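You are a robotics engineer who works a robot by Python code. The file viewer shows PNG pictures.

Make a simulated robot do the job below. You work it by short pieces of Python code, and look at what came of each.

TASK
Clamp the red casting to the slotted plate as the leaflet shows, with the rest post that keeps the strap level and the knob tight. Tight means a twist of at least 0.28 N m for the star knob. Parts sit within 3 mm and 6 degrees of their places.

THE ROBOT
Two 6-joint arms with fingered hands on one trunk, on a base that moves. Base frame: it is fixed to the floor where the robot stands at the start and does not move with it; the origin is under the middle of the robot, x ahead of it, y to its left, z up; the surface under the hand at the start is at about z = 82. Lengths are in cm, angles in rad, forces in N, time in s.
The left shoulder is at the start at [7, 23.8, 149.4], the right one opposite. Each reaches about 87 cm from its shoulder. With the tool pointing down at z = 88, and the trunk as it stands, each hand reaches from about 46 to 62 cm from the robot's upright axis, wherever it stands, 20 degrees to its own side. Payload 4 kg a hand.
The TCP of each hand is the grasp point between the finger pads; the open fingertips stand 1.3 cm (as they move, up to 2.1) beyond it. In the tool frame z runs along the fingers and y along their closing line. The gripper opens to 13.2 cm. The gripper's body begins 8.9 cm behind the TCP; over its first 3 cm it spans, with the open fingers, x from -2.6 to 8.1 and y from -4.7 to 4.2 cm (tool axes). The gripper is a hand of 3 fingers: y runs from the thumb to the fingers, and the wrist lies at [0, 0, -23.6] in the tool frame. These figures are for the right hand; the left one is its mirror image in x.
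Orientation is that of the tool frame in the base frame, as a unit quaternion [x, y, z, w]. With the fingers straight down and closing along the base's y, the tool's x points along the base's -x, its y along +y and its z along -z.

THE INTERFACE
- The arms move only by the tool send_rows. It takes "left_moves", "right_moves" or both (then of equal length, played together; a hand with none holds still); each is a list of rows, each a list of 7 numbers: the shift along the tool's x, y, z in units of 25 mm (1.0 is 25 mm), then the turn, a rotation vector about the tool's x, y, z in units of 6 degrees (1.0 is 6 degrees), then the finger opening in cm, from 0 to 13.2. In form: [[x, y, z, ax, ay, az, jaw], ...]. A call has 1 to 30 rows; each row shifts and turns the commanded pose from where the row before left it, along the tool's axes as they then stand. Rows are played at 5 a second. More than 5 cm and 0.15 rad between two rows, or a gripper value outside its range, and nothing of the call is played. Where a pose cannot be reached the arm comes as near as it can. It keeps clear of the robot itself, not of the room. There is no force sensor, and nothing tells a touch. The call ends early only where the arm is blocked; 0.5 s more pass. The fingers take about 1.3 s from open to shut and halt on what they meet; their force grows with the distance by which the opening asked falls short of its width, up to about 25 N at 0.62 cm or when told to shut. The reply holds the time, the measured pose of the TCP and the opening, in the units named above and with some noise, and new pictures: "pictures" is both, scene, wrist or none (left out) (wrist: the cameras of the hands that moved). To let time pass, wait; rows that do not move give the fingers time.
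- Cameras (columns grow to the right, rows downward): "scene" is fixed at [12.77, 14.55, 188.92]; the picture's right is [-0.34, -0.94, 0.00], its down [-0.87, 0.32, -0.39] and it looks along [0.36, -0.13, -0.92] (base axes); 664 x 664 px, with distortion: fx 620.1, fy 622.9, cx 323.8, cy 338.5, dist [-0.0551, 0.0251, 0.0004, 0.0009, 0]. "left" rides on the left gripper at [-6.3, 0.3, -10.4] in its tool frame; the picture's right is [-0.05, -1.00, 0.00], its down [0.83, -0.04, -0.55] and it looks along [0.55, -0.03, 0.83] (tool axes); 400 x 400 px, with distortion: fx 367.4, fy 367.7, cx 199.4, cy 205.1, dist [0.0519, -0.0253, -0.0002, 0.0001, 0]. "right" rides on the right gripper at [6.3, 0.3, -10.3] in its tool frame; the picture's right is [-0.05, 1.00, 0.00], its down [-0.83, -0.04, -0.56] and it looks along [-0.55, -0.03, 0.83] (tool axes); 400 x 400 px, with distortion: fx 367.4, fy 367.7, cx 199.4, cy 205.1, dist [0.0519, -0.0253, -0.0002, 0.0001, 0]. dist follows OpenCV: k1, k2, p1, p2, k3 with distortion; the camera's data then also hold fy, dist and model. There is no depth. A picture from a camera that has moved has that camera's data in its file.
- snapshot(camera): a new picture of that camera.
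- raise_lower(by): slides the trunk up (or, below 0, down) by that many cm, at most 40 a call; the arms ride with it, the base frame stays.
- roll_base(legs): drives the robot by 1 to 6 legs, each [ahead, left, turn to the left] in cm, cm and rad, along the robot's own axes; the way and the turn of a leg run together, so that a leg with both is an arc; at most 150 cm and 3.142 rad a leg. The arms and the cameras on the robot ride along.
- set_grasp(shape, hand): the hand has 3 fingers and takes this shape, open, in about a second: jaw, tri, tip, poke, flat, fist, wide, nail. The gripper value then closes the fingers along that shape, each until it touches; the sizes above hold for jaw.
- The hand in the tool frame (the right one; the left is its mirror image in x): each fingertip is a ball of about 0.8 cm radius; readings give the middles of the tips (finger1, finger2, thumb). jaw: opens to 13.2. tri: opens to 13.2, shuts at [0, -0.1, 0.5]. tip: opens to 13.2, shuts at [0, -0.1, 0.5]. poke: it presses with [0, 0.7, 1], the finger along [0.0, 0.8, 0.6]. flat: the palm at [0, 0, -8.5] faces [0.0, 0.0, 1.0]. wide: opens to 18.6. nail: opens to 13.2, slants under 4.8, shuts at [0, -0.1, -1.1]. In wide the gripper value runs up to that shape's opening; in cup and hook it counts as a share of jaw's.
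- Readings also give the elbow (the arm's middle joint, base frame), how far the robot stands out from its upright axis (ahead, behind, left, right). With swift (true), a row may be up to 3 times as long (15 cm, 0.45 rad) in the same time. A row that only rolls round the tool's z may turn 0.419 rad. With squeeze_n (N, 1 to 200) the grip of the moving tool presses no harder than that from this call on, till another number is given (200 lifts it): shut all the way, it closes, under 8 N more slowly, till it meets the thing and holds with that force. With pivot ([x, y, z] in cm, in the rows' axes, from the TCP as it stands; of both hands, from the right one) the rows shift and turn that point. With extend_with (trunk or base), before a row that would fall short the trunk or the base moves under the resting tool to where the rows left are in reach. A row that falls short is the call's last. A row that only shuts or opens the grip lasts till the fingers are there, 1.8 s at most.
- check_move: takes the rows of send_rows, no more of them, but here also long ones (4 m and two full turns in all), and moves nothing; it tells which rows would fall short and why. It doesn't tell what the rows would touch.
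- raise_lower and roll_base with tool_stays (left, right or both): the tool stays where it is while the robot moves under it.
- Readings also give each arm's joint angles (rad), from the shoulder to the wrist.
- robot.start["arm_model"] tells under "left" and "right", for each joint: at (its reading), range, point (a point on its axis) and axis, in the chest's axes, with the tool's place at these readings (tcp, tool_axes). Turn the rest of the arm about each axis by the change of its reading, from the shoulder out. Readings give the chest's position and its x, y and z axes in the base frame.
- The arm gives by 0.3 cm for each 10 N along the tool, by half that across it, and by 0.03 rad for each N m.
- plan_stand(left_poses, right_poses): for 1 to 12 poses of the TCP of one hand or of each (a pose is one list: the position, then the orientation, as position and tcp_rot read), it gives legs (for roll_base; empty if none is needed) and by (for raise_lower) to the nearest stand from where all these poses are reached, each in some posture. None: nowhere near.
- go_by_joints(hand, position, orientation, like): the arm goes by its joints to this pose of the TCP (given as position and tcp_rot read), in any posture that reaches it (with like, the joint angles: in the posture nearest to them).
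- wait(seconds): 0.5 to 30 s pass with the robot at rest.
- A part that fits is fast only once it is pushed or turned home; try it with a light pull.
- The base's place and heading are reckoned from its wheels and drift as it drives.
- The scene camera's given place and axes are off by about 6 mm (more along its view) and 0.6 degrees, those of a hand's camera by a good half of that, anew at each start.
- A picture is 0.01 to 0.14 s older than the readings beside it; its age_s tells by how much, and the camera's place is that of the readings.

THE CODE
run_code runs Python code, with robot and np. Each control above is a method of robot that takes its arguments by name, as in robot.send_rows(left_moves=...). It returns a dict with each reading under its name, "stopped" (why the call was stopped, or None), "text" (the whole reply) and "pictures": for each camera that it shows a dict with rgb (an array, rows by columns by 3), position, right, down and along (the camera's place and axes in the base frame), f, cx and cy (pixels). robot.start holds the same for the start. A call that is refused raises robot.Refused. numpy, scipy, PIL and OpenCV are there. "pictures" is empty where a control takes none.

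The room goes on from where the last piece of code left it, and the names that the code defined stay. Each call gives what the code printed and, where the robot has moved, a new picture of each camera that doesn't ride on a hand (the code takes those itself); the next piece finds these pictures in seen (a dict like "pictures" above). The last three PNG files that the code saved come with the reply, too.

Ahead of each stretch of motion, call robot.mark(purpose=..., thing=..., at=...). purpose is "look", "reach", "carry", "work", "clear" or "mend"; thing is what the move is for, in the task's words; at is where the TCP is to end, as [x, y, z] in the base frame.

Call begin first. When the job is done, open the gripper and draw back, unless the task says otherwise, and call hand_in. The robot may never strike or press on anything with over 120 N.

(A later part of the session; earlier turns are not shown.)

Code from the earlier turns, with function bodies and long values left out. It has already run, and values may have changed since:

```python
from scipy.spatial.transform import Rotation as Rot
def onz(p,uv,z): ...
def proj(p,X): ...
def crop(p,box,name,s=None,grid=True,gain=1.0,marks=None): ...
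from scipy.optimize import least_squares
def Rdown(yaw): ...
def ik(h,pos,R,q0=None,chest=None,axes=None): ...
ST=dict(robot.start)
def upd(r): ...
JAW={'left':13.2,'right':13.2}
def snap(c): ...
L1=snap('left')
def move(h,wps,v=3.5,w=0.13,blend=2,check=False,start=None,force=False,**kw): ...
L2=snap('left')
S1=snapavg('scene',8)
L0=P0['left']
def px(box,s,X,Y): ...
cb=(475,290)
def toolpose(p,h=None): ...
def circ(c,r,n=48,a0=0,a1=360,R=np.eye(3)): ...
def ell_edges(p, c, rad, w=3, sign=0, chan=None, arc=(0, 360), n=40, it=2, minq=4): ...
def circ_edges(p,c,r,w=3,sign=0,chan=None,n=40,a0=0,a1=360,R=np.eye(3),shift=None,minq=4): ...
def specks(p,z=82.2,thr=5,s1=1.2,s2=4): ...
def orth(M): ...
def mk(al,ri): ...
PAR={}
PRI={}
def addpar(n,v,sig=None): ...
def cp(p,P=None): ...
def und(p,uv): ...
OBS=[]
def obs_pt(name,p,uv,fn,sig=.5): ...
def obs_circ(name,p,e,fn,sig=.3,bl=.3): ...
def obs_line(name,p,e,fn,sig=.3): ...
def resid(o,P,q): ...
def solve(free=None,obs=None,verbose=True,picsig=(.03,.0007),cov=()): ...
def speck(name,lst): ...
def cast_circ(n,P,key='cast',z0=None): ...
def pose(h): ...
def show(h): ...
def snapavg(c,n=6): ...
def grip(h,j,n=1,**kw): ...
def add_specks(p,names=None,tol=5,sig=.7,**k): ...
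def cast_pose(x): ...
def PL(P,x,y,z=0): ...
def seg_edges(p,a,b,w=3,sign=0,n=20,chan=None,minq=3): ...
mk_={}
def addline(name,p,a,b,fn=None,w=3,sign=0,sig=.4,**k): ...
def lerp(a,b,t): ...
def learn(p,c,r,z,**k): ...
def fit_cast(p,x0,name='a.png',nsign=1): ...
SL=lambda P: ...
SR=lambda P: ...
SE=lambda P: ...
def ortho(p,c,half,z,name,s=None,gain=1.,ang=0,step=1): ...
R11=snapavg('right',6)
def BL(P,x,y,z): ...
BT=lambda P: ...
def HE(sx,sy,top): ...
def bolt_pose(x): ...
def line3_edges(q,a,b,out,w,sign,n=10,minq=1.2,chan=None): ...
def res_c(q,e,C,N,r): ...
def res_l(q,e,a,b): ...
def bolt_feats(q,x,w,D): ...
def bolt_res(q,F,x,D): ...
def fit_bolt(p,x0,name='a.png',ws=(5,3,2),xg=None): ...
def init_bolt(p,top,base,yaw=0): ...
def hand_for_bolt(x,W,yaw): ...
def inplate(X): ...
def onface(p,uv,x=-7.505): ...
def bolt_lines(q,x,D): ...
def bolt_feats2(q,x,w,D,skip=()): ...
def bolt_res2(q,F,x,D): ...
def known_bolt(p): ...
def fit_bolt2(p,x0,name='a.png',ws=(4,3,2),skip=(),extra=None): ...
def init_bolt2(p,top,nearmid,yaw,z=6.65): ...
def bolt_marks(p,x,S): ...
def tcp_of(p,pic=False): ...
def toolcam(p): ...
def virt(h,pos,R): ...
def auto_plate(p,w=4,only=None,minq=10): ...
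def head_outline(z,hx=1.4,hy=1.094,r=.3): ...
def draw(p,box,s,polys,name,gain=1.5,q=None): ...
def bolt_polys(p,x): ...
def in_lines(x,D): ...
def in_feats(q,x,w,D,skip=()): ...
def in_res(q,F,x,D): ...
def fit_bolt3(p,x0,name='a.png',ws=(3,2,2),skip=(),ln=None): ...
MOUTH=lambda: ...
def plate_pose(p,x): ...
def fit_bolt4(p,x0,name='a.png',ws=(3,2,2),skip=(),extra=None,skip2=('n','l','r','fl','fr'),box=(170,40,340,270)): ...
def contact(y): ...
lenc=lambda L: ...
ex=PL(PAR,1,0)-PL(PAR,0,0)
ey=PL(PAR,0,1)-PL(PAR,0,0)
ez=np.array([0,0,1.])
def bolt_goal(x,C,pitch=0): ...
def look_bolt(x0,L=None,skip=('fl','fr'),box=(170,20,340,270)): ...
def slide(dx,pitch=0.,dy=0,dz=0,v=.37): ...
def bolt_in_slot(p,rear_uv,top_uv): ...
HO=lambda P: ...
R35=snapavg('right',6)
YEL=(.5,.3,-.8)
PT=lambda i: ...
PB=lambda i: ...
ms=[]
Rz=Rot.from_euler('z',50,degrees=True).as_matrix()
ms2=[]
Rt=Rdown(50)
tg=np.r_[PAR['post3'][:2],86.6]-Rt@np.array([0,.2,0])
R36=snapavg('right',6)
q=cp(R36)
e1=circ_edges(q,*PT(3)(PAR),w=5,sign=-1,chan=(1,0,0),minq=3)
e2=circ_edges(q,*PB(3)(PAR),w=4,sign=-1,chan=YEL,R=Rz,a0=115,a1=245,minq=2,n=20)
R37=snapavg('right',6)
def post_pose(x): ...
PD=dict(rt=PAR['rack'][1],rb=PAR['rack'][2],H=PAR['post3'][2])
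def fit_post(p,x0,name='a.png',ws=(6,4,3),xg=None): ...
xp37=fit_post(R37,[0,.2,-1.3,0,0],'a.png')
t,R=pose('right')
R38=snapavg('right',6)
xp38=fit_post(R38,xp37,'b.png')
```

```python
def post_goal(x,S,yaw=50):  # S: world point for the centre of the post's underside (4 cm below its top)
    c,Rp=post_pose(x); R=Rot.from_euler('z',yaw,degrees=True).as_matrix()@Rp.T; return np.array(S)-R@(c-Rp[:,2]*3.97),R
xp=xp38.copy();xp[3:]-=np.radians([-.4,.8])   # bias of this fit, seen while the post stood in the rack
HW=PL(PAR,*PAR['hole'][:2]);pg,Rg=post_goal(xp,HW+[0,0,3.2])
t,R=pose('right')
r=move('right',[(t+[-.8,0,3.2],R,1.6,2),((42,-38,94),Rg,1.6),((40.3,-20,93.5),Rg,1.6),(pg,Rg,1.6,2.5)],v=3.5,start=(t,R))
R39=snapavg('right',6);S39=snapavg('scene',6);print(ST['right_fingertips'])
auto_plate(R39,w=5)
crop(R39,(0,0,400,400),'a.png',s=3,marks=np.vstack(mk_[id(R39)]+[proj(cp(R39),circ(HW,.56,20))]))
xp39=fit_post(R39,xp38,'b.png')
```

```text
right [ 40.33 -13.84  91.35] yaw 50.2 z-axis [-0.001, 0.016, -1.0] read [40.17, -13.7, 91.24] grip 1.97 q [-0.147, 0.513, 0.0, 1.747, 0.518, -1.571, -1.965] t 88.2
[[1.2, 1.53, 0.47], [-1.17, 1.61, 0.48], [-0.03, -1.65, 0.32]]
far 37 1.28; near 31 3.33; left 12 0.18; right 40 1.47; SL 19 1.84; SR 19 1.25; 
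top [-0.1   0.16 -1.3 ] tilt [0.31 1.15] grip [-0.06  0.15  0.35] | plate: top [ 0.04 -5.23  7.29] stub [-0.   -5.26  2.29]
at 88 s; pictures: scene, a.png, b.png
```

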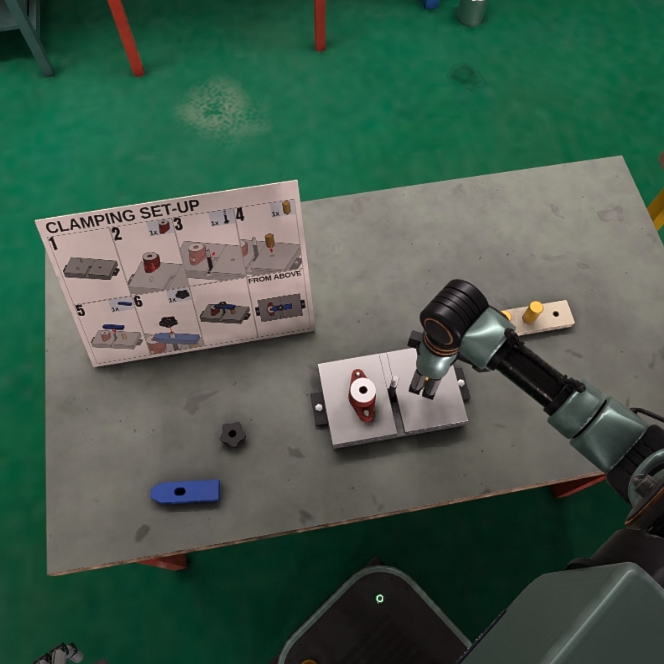

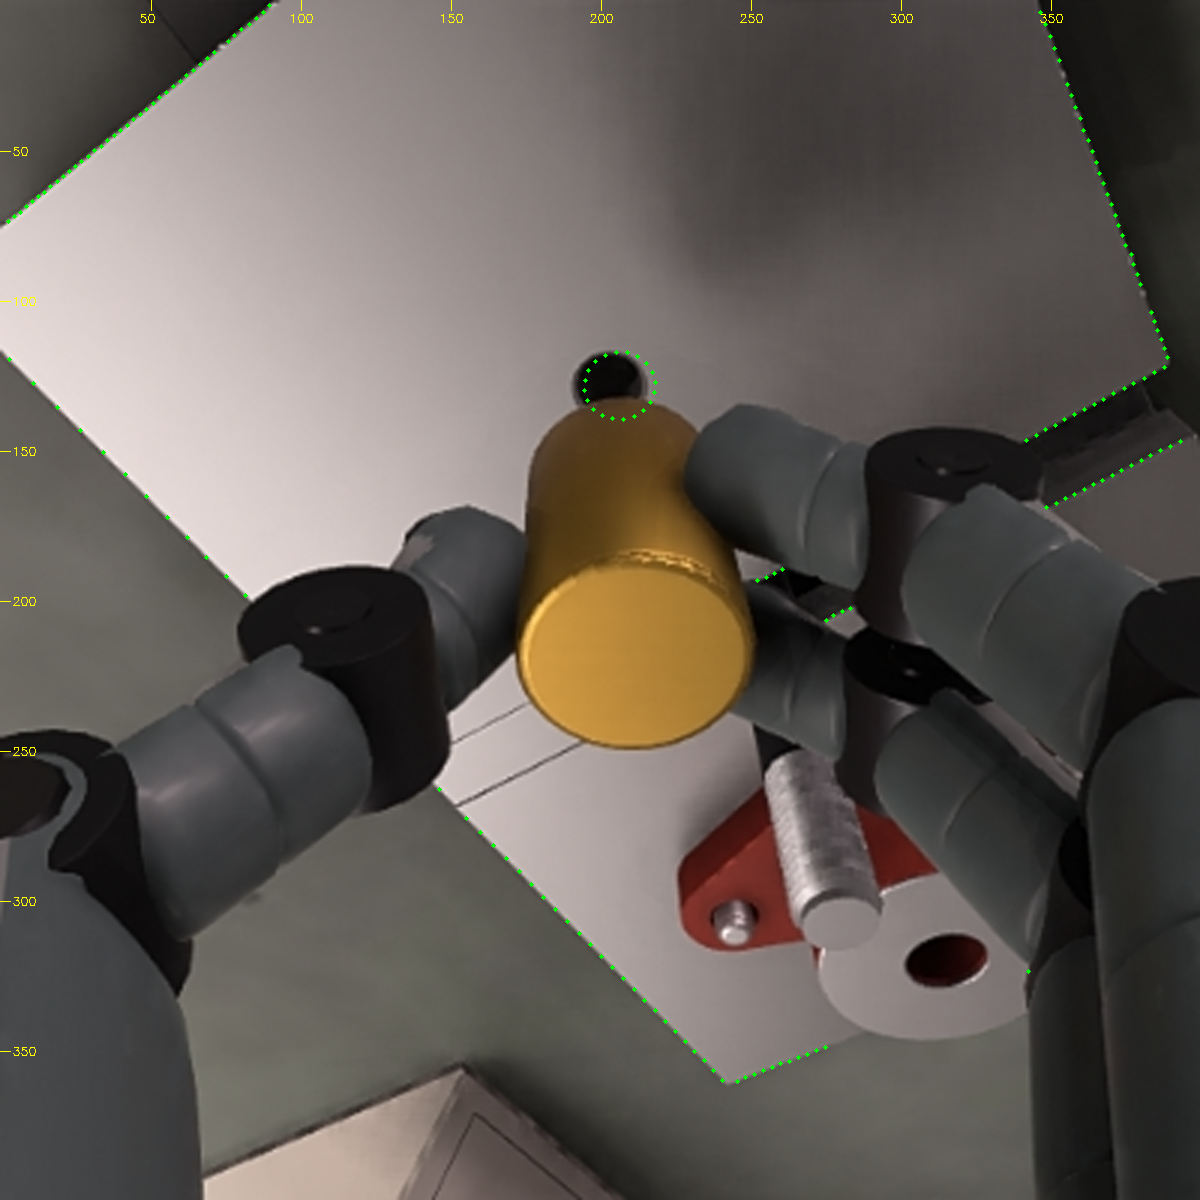

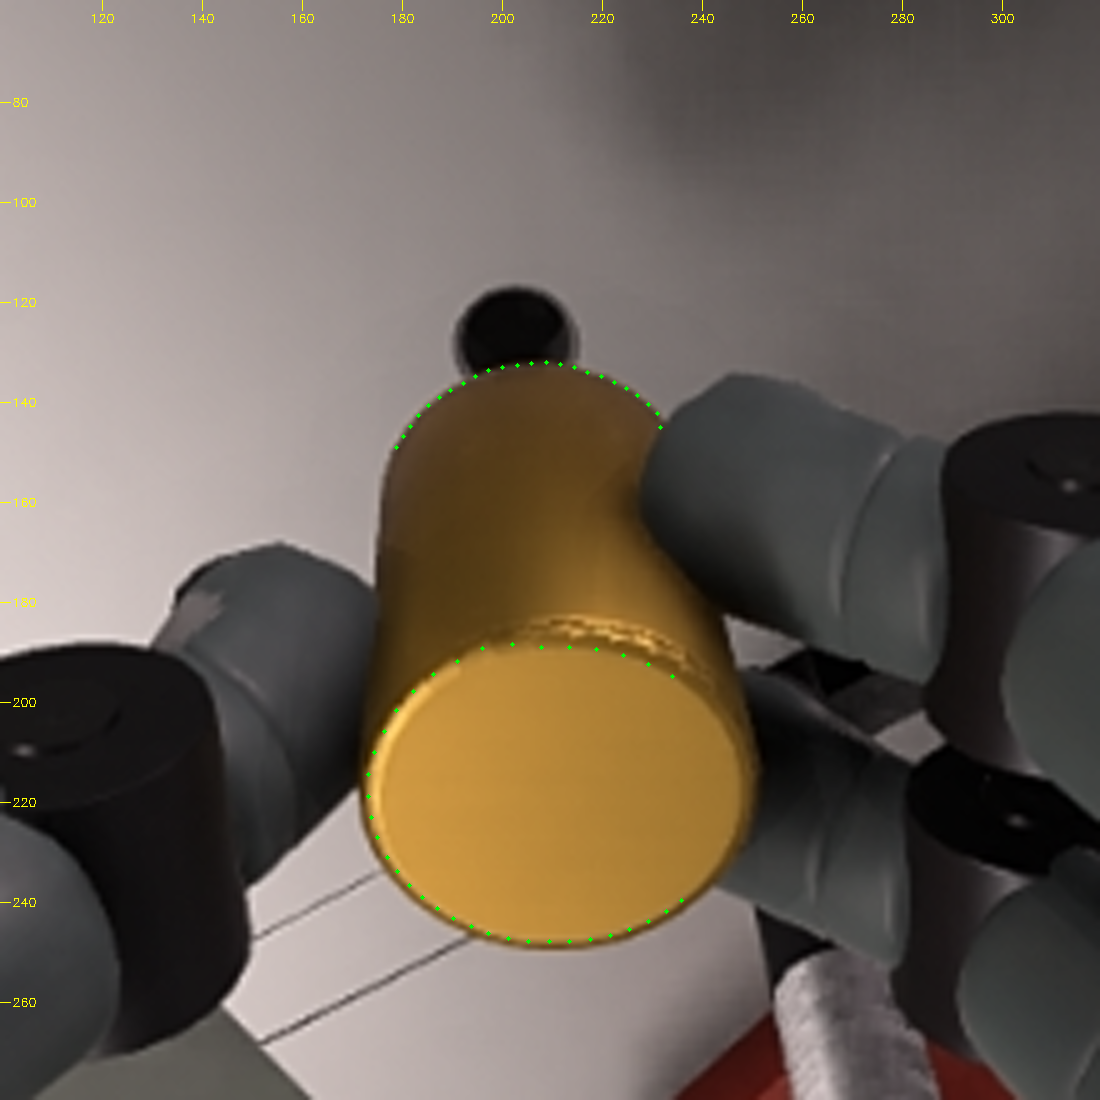

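```python
def loose(p,a=.1,b=.0015):
    k='pic%d'%id(p);PRI[k]=(np.zeros(6),np.array([a]*3+[b]*3));PAR.setdefault(k,np.zeros(6))
loose(R39)
e=circ_edges(cp(R39),HW,.57,w=3,sign=1,n=24,R=Rz,a0=85,a1=275,shift=(202.7,128));obs_circ('hole',R39,e,HO,sig=.8,bl=1.)
solve(cov=['hole'])
xp39=fit_post(R39,xp39,None);xp=xp39.copy();xp[3:]-=np.radians([-.4,.8])
HW=PL(PAR,*PAR['hole'][:2]);pg,Rg=post_goal(xp,HW+[0,0,1.7])
r=move('right',[(pg,Rg,1.6,.6)],blend=1,start=tcp_of(R39,True))
R40=snapavg('right',6);loose(R40);auto_plate(R40,w=5);solve()
xp40=fit_post(R40,xp39,'b.png')
crop(R40,(0,0,400,400),'a.png',s=2,marks=np.vstack(mk_[id(R40)]+[proj(cp(R40),circ(HW,.56,20))]))
```

```text
chi2 208.42094923175688 3439
  res s11 right [16] 0.84
  res pt3 right [57] 0.7
  res s1 right [57] 0.77
hole [-0.0, -5.204, 0.565] +- [0.022, 0.018, 0.029]
top [-0.1   0.16 -1.28] tilt [0.32 1.19] grip [-0.07  0.15  0.35] | plate: top [-0.07 -5.17  7.33] stub [-0.12 -5.2   2.33]
right [ 40.27 -13.73  89.59] yaw 50.2 z-axis [-0.002, 0.016, -1.0] read [40.35, -13.72, 89.59] grip 1.97 q [-0.138, 0.483, 0.0, 1.691, 0.492, -1.532, -1.997] t 89.3
far 36 -1.58; near 36 -1.27; left 11 -0.39; right 40 -2.99; SL 9 -0.06; SR 19 -0.96; 
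chi2 212.36210642475007 3590
  res s11 right [16] 0.82
  res pt3 right [57] 0.7
  res s1 right [57] 0.75
top [-0.08  0.16 -1.3 ] tilt [0.08 0.25] grip [-0.07  0.16  0.35] | plate: top [ 0.03 -5.23  5.6 ] stub [-0.01 -5.18  0.6 ]
at 89 s; pictures: scene, b.png, a.png
```

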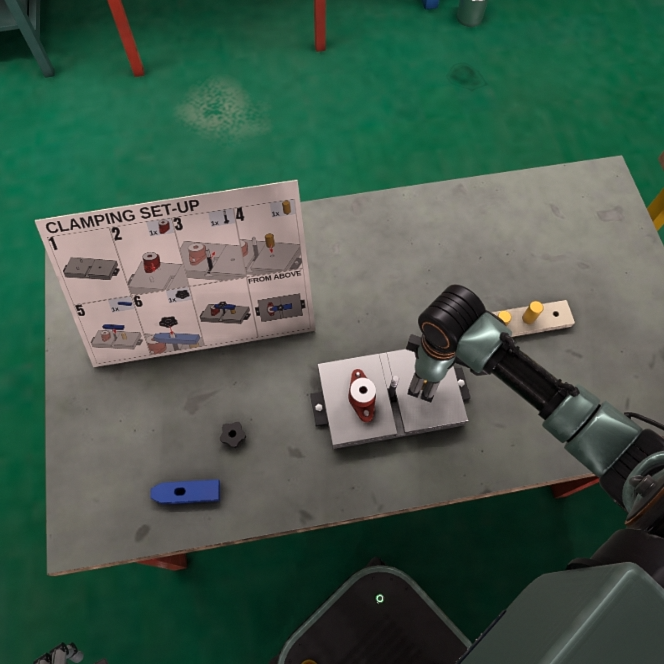

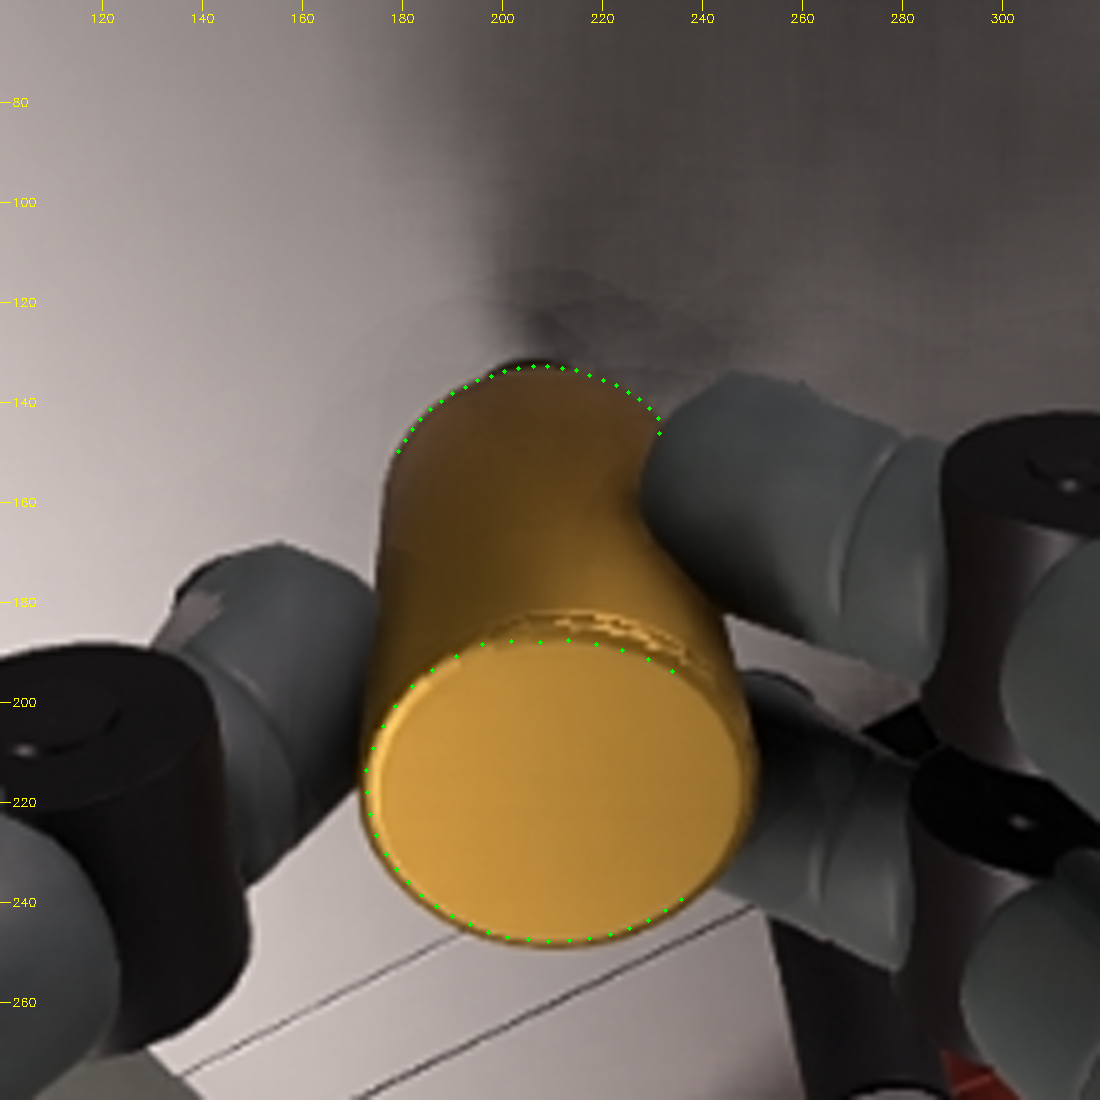

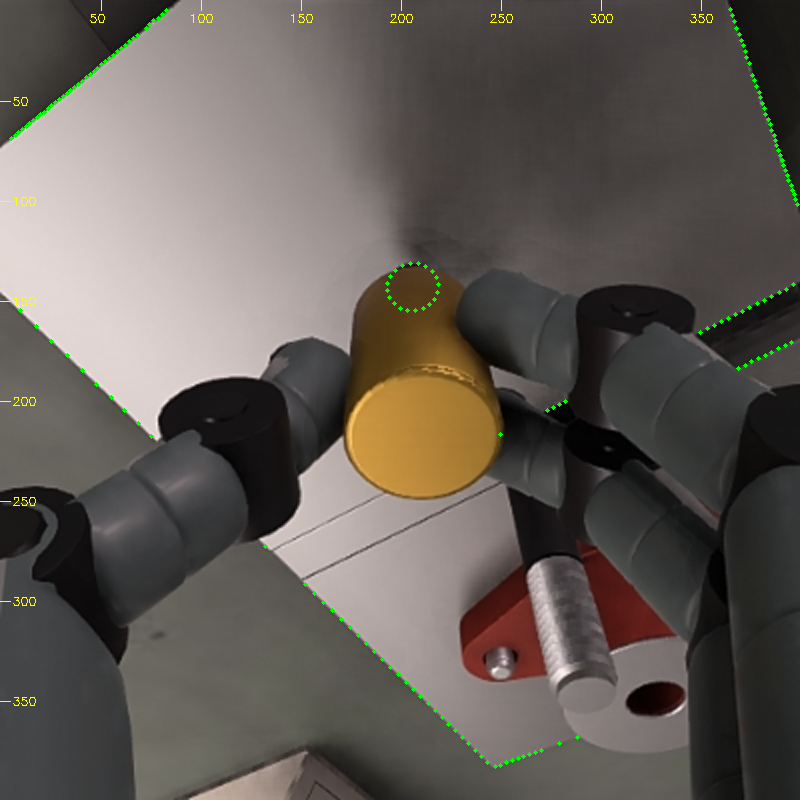

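```python
t,R=tcp_of(R40,True)
r=move('right',[(t-.03*ey-.02*ex-1.85*ez,R,1.6,.4)],blend=1,start=(t,R))
R41=snapavg('right',6);loose(R41);auto_plate(R41,w=5);solve(verbose=False)
xp41=fit_post(R41,xp40,'b.png');print(ST['right_fingertips'])
```

```text
right [ 40.3  -13.75  87.88] yaw 50.2 z-axis [-0.0, 0.015, -1.0] read [40.28, -13.68, 87.86] grip 1.99 q [-0.131, 0.456, 0.0, 1.635, 0.464, -1.491, -2.025] t 90.8
far 34 -1.27; near 24 0.07; right 41 -1.36; SR 10 0.65; 
top [-0.12  0.16 -1.35] tilt [-0.04  1.72] grip [-0.06  0.16  0.35] | plate: top [ 0.03 -5.17  3.95] stub [-0.07 -5.22 -1.05]
[[1.2, 1.53, 0.47], [-1.16, 1.54, 0.38], [-0.03, -1.65, 0.32]]
at 91 s; pictures: scene, b.png
```

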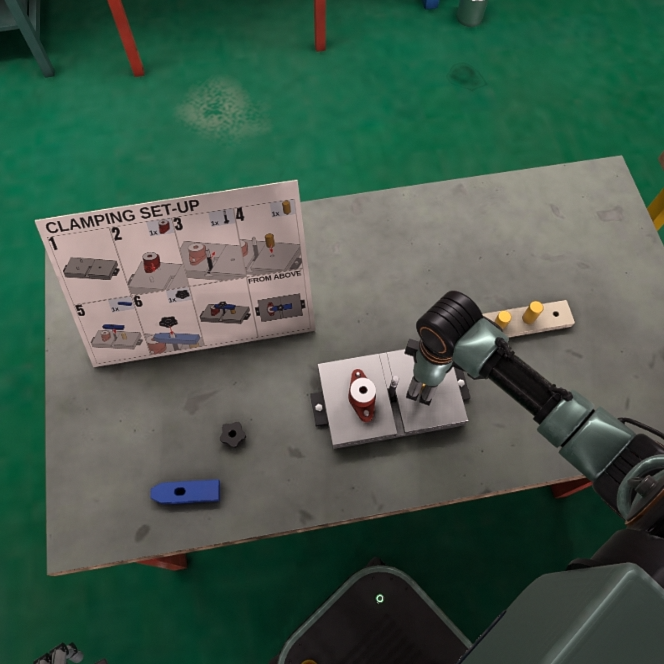

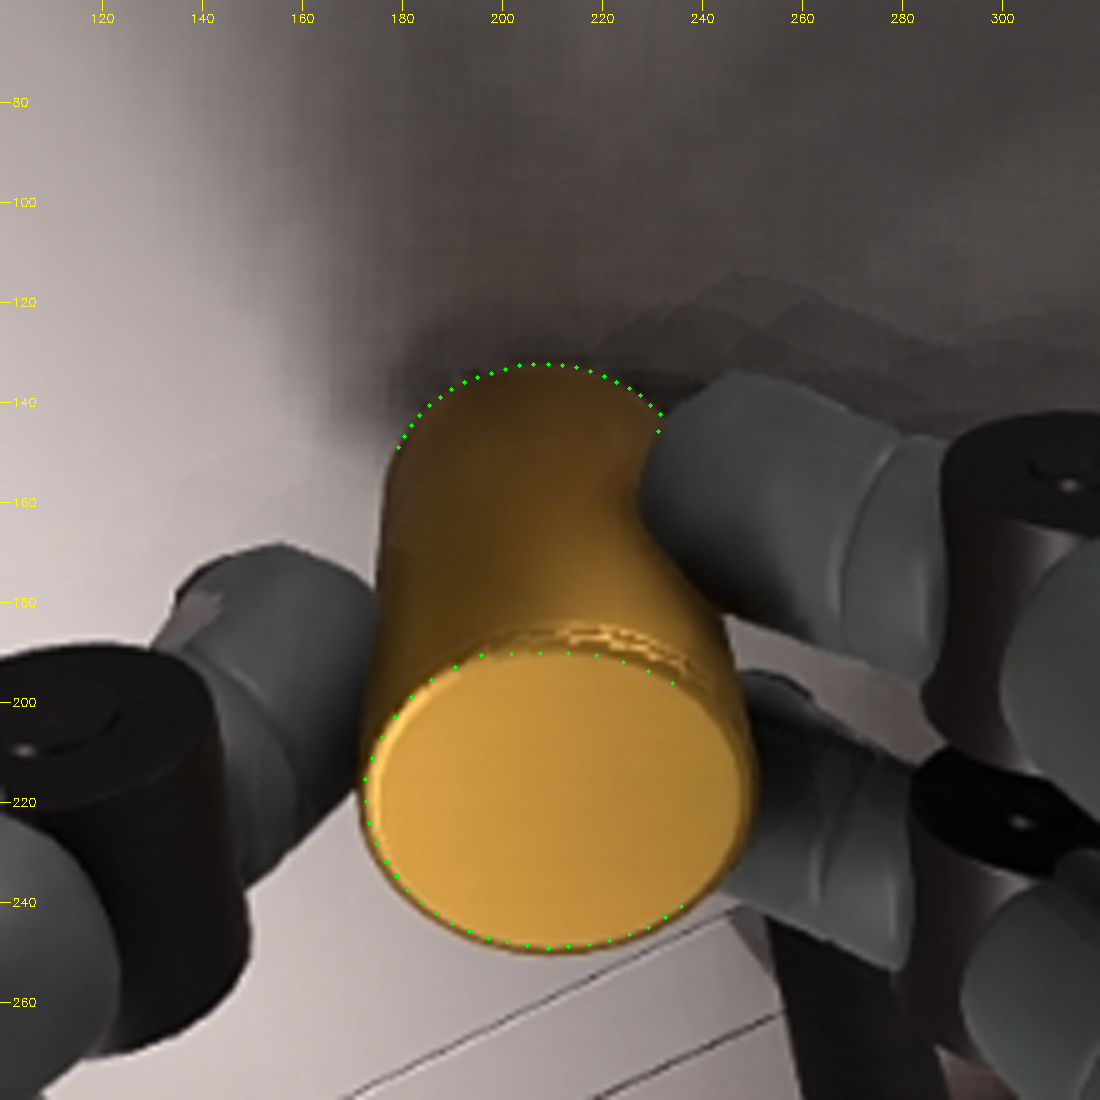

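```python
robot.mark(purpose='clear',thing='rest post',at=[40,-17,98])
t,R=pose('right')
r=upd(robot.send_rows(right_moves=[[0,0,0,0,0,0,3.6]]));JAW['right']=3.6
r=move('right',[(t+[0,0,3],R,4,1.5),(t+[0.5,-2,10.5],Rdown(35),6)],v=3.5,start=(t,R))
R42=snapavg('right',6);S42=snapavg('scene',8)
crop(R42,(0,0,400,400),'a.png',s=3)
crop(S42,(500,100,664,560),'b.png',s=2,gain=1.5)
crop(S42,(335,345,445,435),'c.png',s=10,marks=proj(cp(S42),[PL(PAR,0,0,7),PL(PAR,0,5.4,3.95),PL(PAR,0,-5.2,3.95)]))
for uv in [(655,215),(660,160),(620,482),(650,470),(555,490),(185,565)]:
    print(uv,[onz(S1,uv,z) for z in(0,40,80)])
print([onz(cp(R11),(113,384),z) for z in (0,40,80)],[onz(cp(R11),(163,395),z) for z in (0,40,80)])
print('table corners',onz(cp(S1),(622,156),82.3),onz(cp(S1),(663,463),82.3))
```

```text
right [ 40.72 -15.74  98.33] yaw 34.8 z-axis [0.001, -0.003, -1.0] read [40.67, -15.81, 98.44] grip 5.9 q [-0.164, 0.728, 0.0, 1.913, 0.714, -1.665, -1.559] t 93.9
(655, 215) [array([  92.04, -143.5 ,    0.  ]), array([  75.26, -110.03,   40.  ]), array([ 58.47, -76.57,  80.  ])]
(660, 160) [array([ 113.  , -159.05,    0.  ]), array([  91.78, -122.29,   40.  ]), array([ 70.56, -85.54,  80.  ])]
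(620, 482) [array([ 12.3 , -81.34,   0.  ]), array([ 12.4 , -61.04,  40.  ]), array([ 12.5 , -40.74,  80.  ])]
(650, 470) [array([ 12.21, -92.  ,  -0.  ]), array([ 12.33, -69.44,  40.  ]), array([ 12.45, -46.88,  80.  ])]
(555, 490) [array([ 17.17, -61.43,   0.  ]), array([ 16.24, -45.34,  40.  ]), array([ 15.31, -29.25,  80.  ])]
(185, 565) [array([34.87, 49.23,  0.  ]), array([30.19, 41.89, 40.  ]), array([25.51, 34.55, 80.  ])]
[array([  46.39, -214.01,    0.  ]), array([  52.12, -146.45,   40.  ]), array([ 57.84, -78.9 ,  80.  ])] [array([  71.57, -219.74,    0.  ]), array([  67.7, -150. ,   40. ]), array([ 63.82, -80.26,  80.  ])]
table corners [ 74.05 -77.35  82.3 ] [ 13.14 -49.14  82.3 ]
at 94 s; pictures: scene, a.png, b.png, c.png
```

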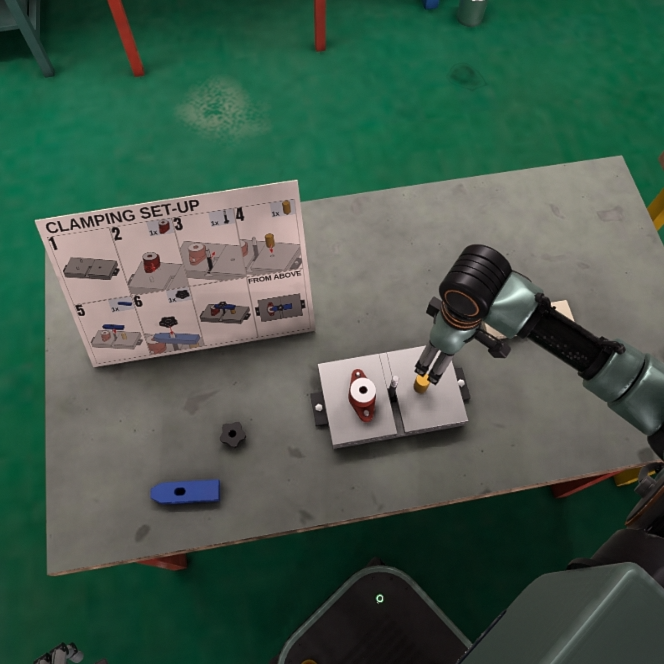

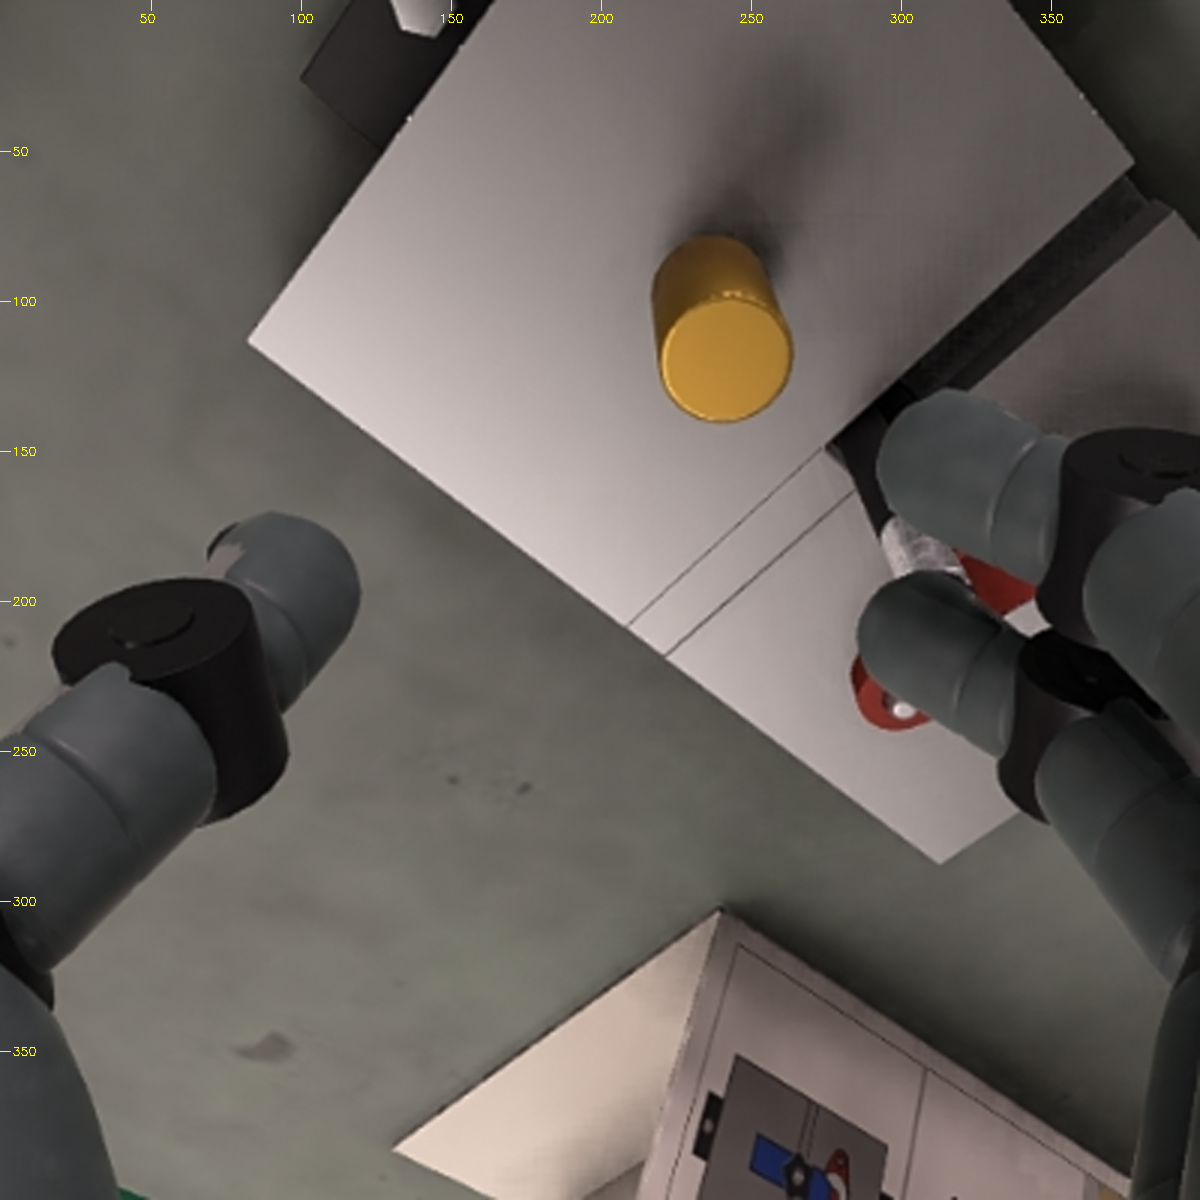

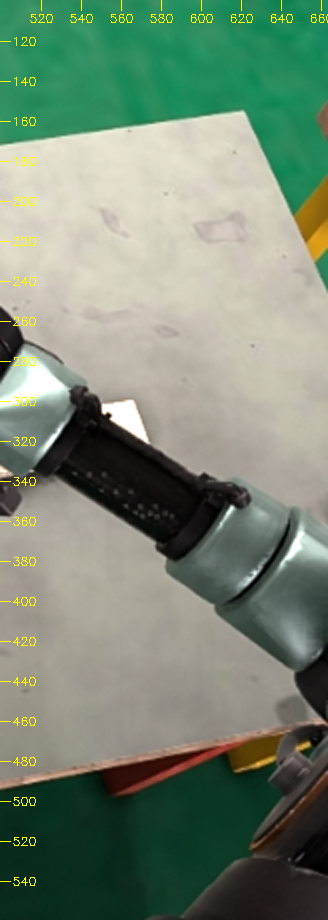

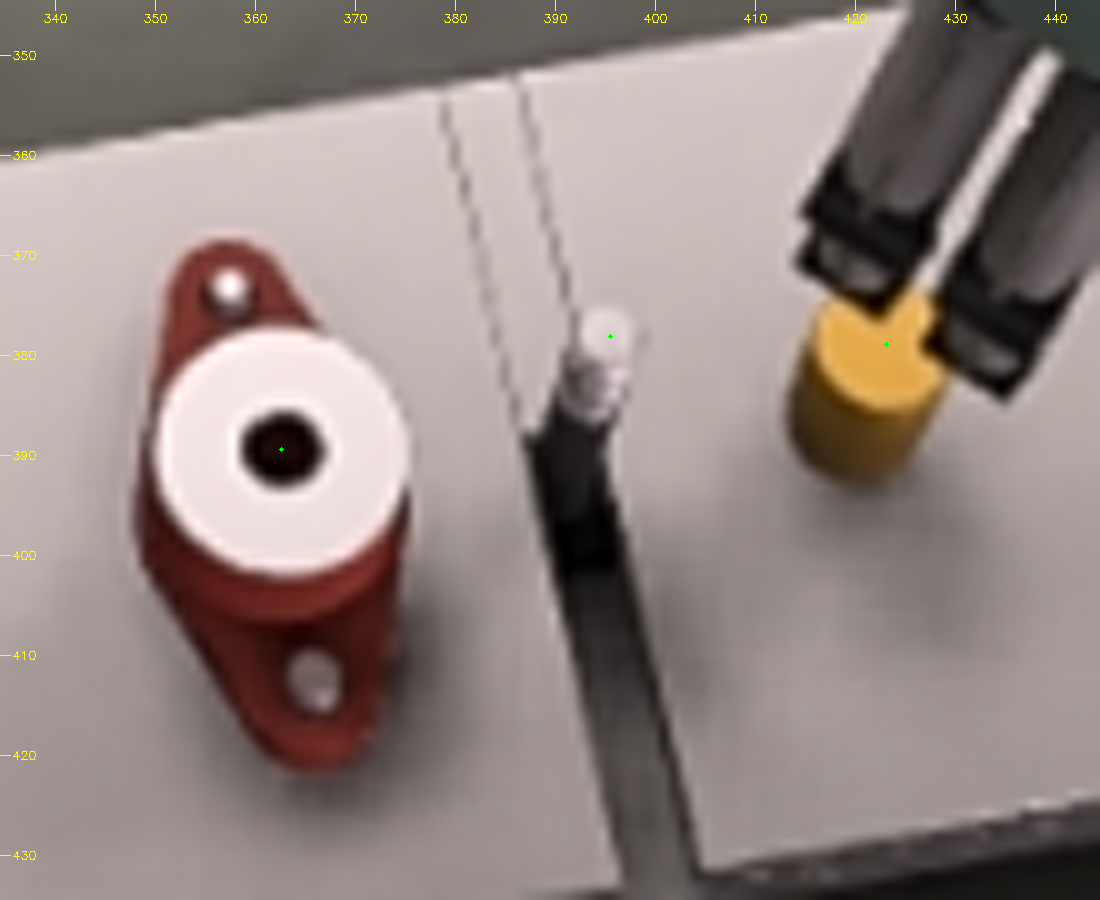

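```python
def leg_to(x,y,hd):
    x0,y0,h0=ST['robot x, y, heading']; d=np.radians(hd)-h0; m=h0+d/2; k=np.sinc(d/2/np.pi)
    v=Rot.from_euler('z',-m).as_matrix()[:2,:2]@np.array([x-x0,y-y0])/k; return [float(v[0]),float(v[1]),float(d)]
A=Rot.from_euler('z',-24,degrees=True).as_matrix();ch=A@[.47,-.06,145.36]+[-5,-9,0]
for pos,yaw in [((37,29.5,83.6),-108),((37,29.5,96),-108),((44.8,20.5,84),-100),((40.9,-10,96),-100),((41.1,-8.5,91),-100)]:
    print(pos,*ik('left',np.array(pos,float),Rdown(yaw),q0=[0,.3,0,1.6,.3,-1.5,0],chest=ch,axes=A))
robot.mark(purpose='reach',thing='strap',at=[37,29.5,83.7])
r=upd(robot.roll_base(legs=[leg_to(-2,0,-4.5)]));print(ST['robot x, y, heading'],ST['left_position'],r['stopped'])
r=upd(robot.roll_base(legs=[leg_to(-5,-9,-24)],tool_stays='left'));print(r['text'])
SES=4;addpar('ses4',PAR['ses3'],[.8,.8,.015])
L4=snapavg('left',6);S43=snapavg('scene',8)
crop(L4,(0,0,400,400),'a.png',s=3)
```

```text
(37, 29.5, 83.6) [-0.6   0.9   0.    1.52  0.92 -0.95  0.06] 2.6863315975470422e-14
(37, 29.5, 96) [-0.96  1.57  0.    1.81  1.27 -0.76  0.49] 3.4817093307973375
(44.8, 20.5, 84) [-0.22  0.64  0.    1.44  0.66 -1.25  0.16] 3.8746724302129715e-14
(40.9, -10, 96) [ 0.03 -0.22  0.    1.8  -0.23 -1.83  0.19] 3.358244617532135e-11
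(41.1, -8.5, 91) [ 0.   -0.15  0.    1.69 -0.15 -1.69  0.23] 4.571097034189121e-11
[-2.74, 0.43, -0.06] [36.32, 28.77, 95.11] None
clock: 98.5
left_position: [36.17, 29.01, 95.12]
left_tcp_rot: [0.78, 0.626, 0.003, 0.0]
left_grip_width: 7.99
left_shape: jaw
left_fingertips: [[-1.19, 4.8, 0.54], [1.2, 4.85, 0.49], [0.0, -4.89, 0.38]]
left_joint angles: [-0.672, 1.21, 0.0, 1.988, 0.96, -1.096, 0.504]
left_elbow: [14.01, 45.23, 134.77]
right_position: [21.52, -54.79, 98.23]
right_tcp_rot: [0.033, 0.999, -0.002, -0.001]
right_grip_width: 5.94
right_shape: jaw
right_fingertips: [[1.17, 3.72, 0.49], [-1.12, 3.85, 0.58], [0.03, -3.95, 0.41]]
right_joint angles: [-0.161, 0.723, 0.0, 1.909, 0.71, -1.665, -1.564]
right_elbow: [-10.16, -50.81, 121.42]
trunk travel left (down, up): [-90.0, 4.0]
robot x, y, heading: [-3.44, -5.95, -0.285]
stands out: [41.9, 26.7, 61.2, 52.4]
chest position: [-3.28, -6.01, 145.39]
chest axes: [[0.9605, -0.2782, -0.0012], [0.2782, 0.9605, 0.0006], [0.001, -0.0009, 1.0]]
cut short: leg 1
at 99 s; pictures: scene, a.png
```

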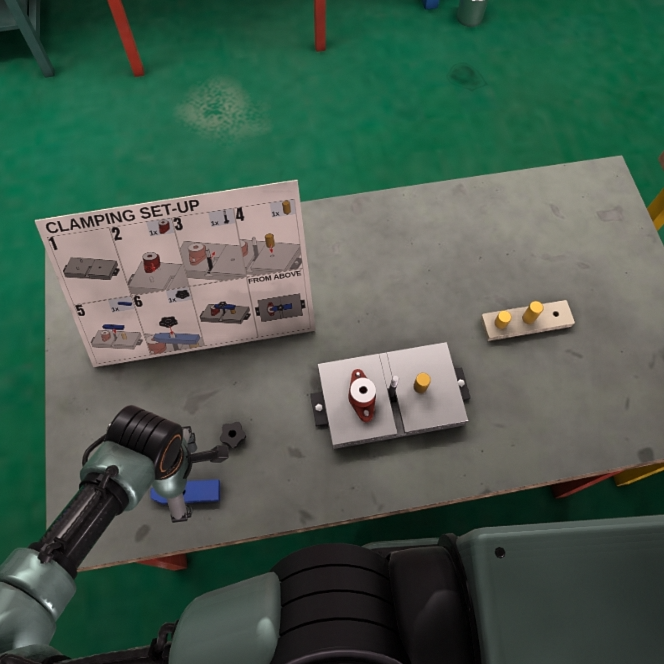

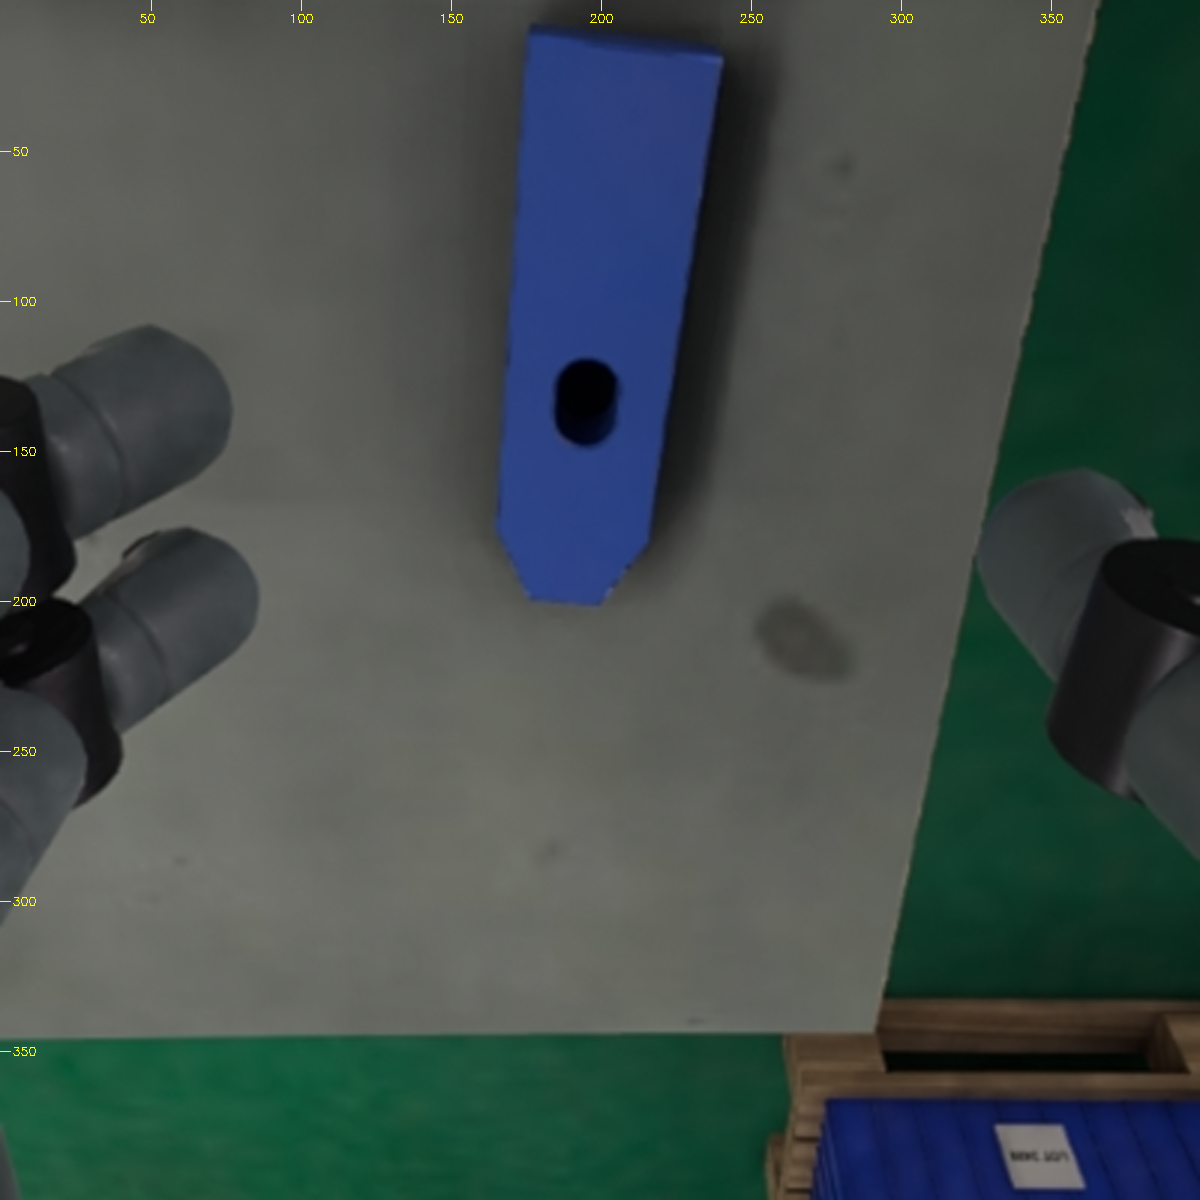

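```python
BLU=(-1,0,1)
addpar('strap',[37.0,31.6,np.radians(72)]);addpar('sdim',[6.8,4.8,1.7,.9,3.5,1.6,.62,.3]) # heel, nose, half w, nose half w, taper start, thickness, hole r, hole half slot
def strap_poly(d): return np.array([(-d[0],-d[2]),(d[4],-d[2]),(d[1],-d[3]),(d[1],d[3]),(d[4],d[2]),(-d[0],d[2])])
def SW(P,x,y,z):
    c=P['strap'];co,si=np.cos(c[2]),np.sin(c[2]); return np.array([c[0]+co*x-si*y,c[1]+si*x+co*y,P['ztab'][0]+z])
q=cp(L4);print([onz(q,uv,83.9) for uv in[(176,12),(240,19.5),(165,178),(216.5,181),(177,199.5),(200.5,201.5),(195,134)]])
H=onz(q,(195,134),83.9);a=onz(q,(208,16),83.9);b=onz(q,(188.7,200.5),83.9);PAR['strap'][:]=[H[0],H[1],np.arctan2(*(b-a)[1::-1])];PAR['sdim'][:2]=[np.linalg.norm(a-H),np.linalg.norm(b-H)];PAR['sdim'][4]=PAR['sdim'][1]-1.7
print(PAR['strap'],PAR['sdim'])
def strap_obs(p,w=4,skip=(),sig=.4):
    q=cp(p);V=strap_poly(PAR['sdim']);out=[]
    for i in range(6):
        if i in skip: continue
        a,b=V[i],V[(i+1)%6];d=b-a;n=np.array([d[1],-d[0]])/np.linalg.norm(d);N=SW(PAR,*n,0)-SW(PAR,0,0,0)
        vis=(q['position']-SW(PAR,*a,0))@N>0
        def fn(P,i=i,vis=vis):
            V=strap_poly(P['sdim']);z=.05 if vis else P['sdim'][5]-.05;return SW(P,*V[i],z),SW(P,*V[(i+1)%6],z)
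        A_,B_=fn(PAR);L=np.linalg.norm(d);m=.3/L
        e=line3_edges(q,lerp(A_,B_,m),lerp(A_,B_,1-m),N,w,-1,n=int(np.clip(L*3,5,24)),minq=4,chan=BLU)
        if len(e)>=3: obs_line('strap%d'%i,p,e,fn,sig);out.append(e)
    mk_[id(p)]=out
for it,w in enumerate([7,3]):
    OBS[:]=[o for o in OBS if not o['name'].startswith('strap')]
    for p in[L4,L2,L1,L0]: strap_obs(p,w)
    strap_obs(S43 if False else S42,min(w,3),sig=.4)
    if it==0: add_specks(L4,thr=2,tol=12,s1=1.6,s2=6)
    solve(verbose=it,cov=['cam_left','ses4','ses0','strap','sdim','ztab'] if it else [])
ims=[crop(L4,(130,0,290,220),'a.png',s=4,marks=np.vstack(mk_[id(L4)]))]
crop(L1,(95,180,225,250),'b.png',s=8,marks=np.vstack(mk_[id(L1)]));crop(L0,(0,175,130,250),'c.png',s=8,marks=np.vstack(mk_[id(L0)]))
```

```text
[array([36.97, 25.35, 83.9 ]), array([33.76, 26.25, 83.9 ]), array([39.71, 34.86, 83.9 ]), array([36.33, 35.66, 83.9 ]), array([39.26, 36.69, 83.9 ]), array([37.67, 37.12, 83.9 ]), array([37.17, 32.09, 83.9 ])]
[37.17 32.09  1.3 ] [6.53 4.99 1.7  0.9  3.29 1.6  0.62 0.3 ]

chi2 267.5640137957856 4045
  res s11 right [16] 0.84
  res pt3 right [57] 0.7
  res s1 right [57] 0.76
  res strap5 left [68] 1.46
cam_left [-0.0748, 0.1189, 0.332, -0.0051, 0.002, 0.0016] +- [0.097, 0.097, 0.085, 0.002, 0.002, 0.001]
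ses4 [0.1811, -0.0687, -0.0106] +- [0.12, 0.148, 0.003]
ses0 [0.0985, -0.0963, -0.0062] +- [0.045, 0.089, 0.001]
strap [17.76, -34.902, 1.282] +- [142.499, 479.251, 0.003]
sdim [-62.869, 74.402, 1.703, 0.806, 72.595, 1.547, 0.62, 0.3] +- [499.988, 499.988, 0.009, 0.02, 499.986, 0.047, 1000.0, 1000.0]
ztab [82.274] +- [0.075]
at 99 s; pictures: a.png, b.png, c.png
```

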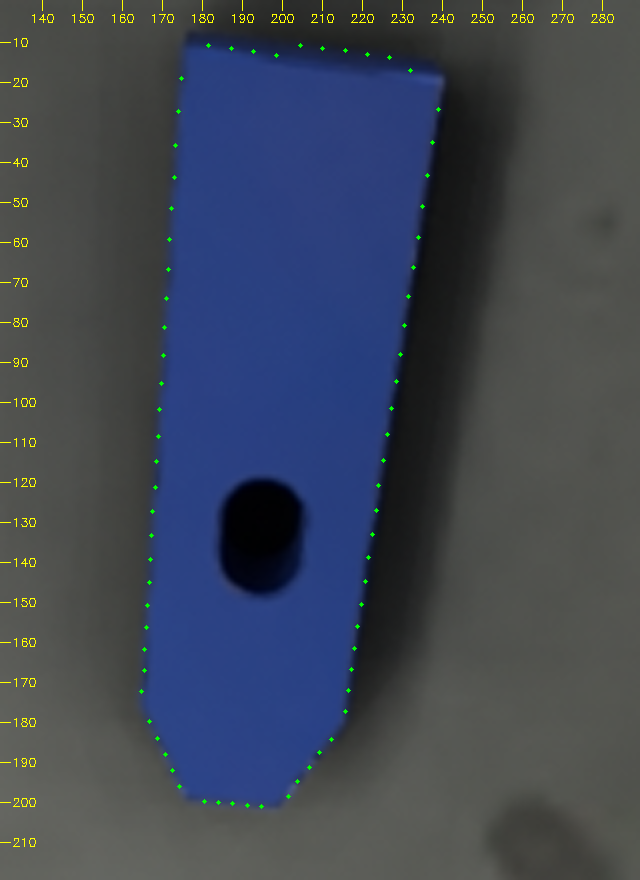

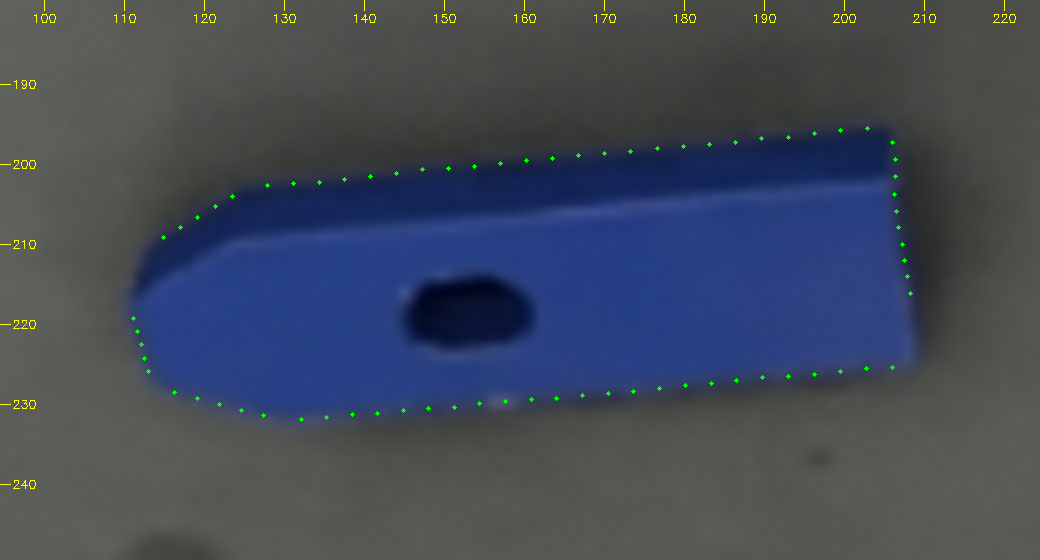

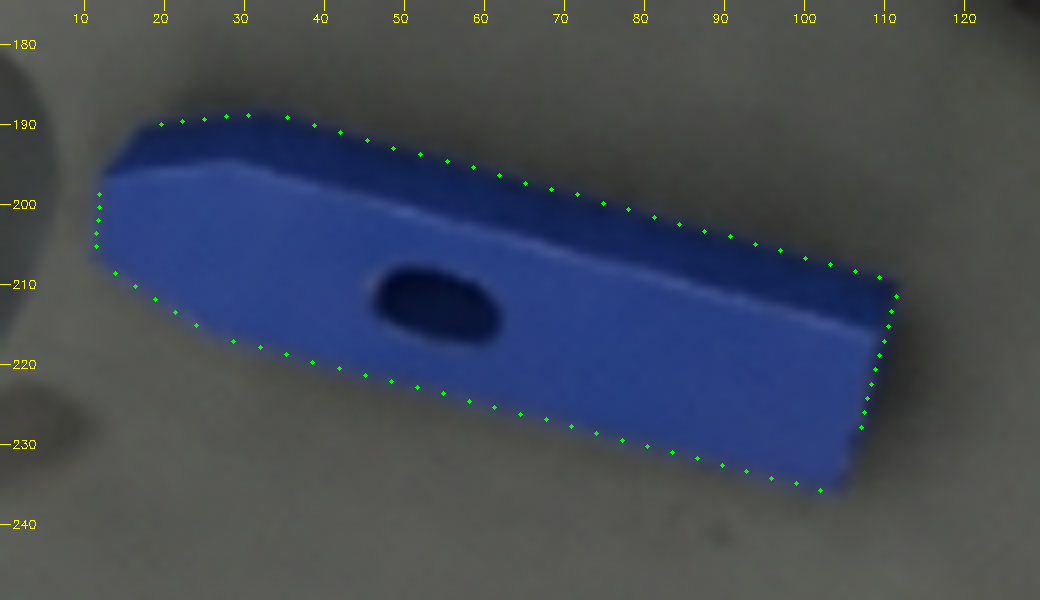

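```python
sh=PAR['sdim'][1]-4.95; PAR['strap'][:2]=SW(PAR,sh,0,0)[:2]; PAR['sdim'][[1,4]]-=sh; PAR['sdim'][0]+=sh; PAR['sdim'][6:]=[.66,.35]
OBS[:]=[o for o in OBS if not(o['name']=='strap5' and o['p'] is L4)]
Rs=Rot.from_euler('z',PAR['strap'][2]).as_matrix()
for p in[L4,L2,L1,L0]:
    for s,a0 in[(1,-80),(-1,100)]:
        fn=lambda P,s=s:(SW(P,s*P['sdim'][7],0,P['sdim'][5]),P['sdim'][6])
        e=circ_edges(cp(p),*fn(PAR),w=3,sign=1,chan=(0,0,1),R=Rs,a0=a0,a1=a0+170,n=12);obs_circ('shole',p,e,fn,sig=.4);mk_[id(p)].append(e)
solve(cov=['cam_left','ses4','ses0','strap','sdim','ztab'])
print(np.degrees(PAR['strap'][2]))
V=strap_poly(PAR['sdim']);from matplotlib.path import Path
```

```text
chi2 242.39953197750356 4131
  res s11 right [16] 0.84
  res pt3 right [57] 0.7
  res s1 right [57] 0.76
cam_left [-0.0731, 0.1191, 0.3523, -0.0049, 0.0019, 0.0016] +- [0.096, 0.105, 0.089, 0.003, 0.002, 0.001]
ses4 [0.2267, -0.1177, -0.0093] +- [0.121, 0.149, 0.003]
ses0 [0.1006, -0.0956, -0.0062] +- [0.045, 0.088, 0.001]
strap [37.54, 31.608, 1.282] +- [0.054, 0.054, 0.003]
sdim [6.526, 5.028, 1.707, 0.809, 3.22, 1.504, 0.625, 0.333] +- [0.027, 0.021, 0.01, 0.02, 0.043, 0.037, 0.016, 0.018]
ztab [82.275] +- [0.075]
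73.47070922421581
Traceback (most recent call last):
  File "code80", line 11, in <module>
    V=strap_poly(PAR['sdim']);from matplotlib.path import Path
                              ^^^^^^^^^^^^^^^^^^^^^^^^^^^^^^^^
ModuleNotFoundError: No module named 'matplotlib'
at 99 s; pictures: none, as the robot has not moved
```

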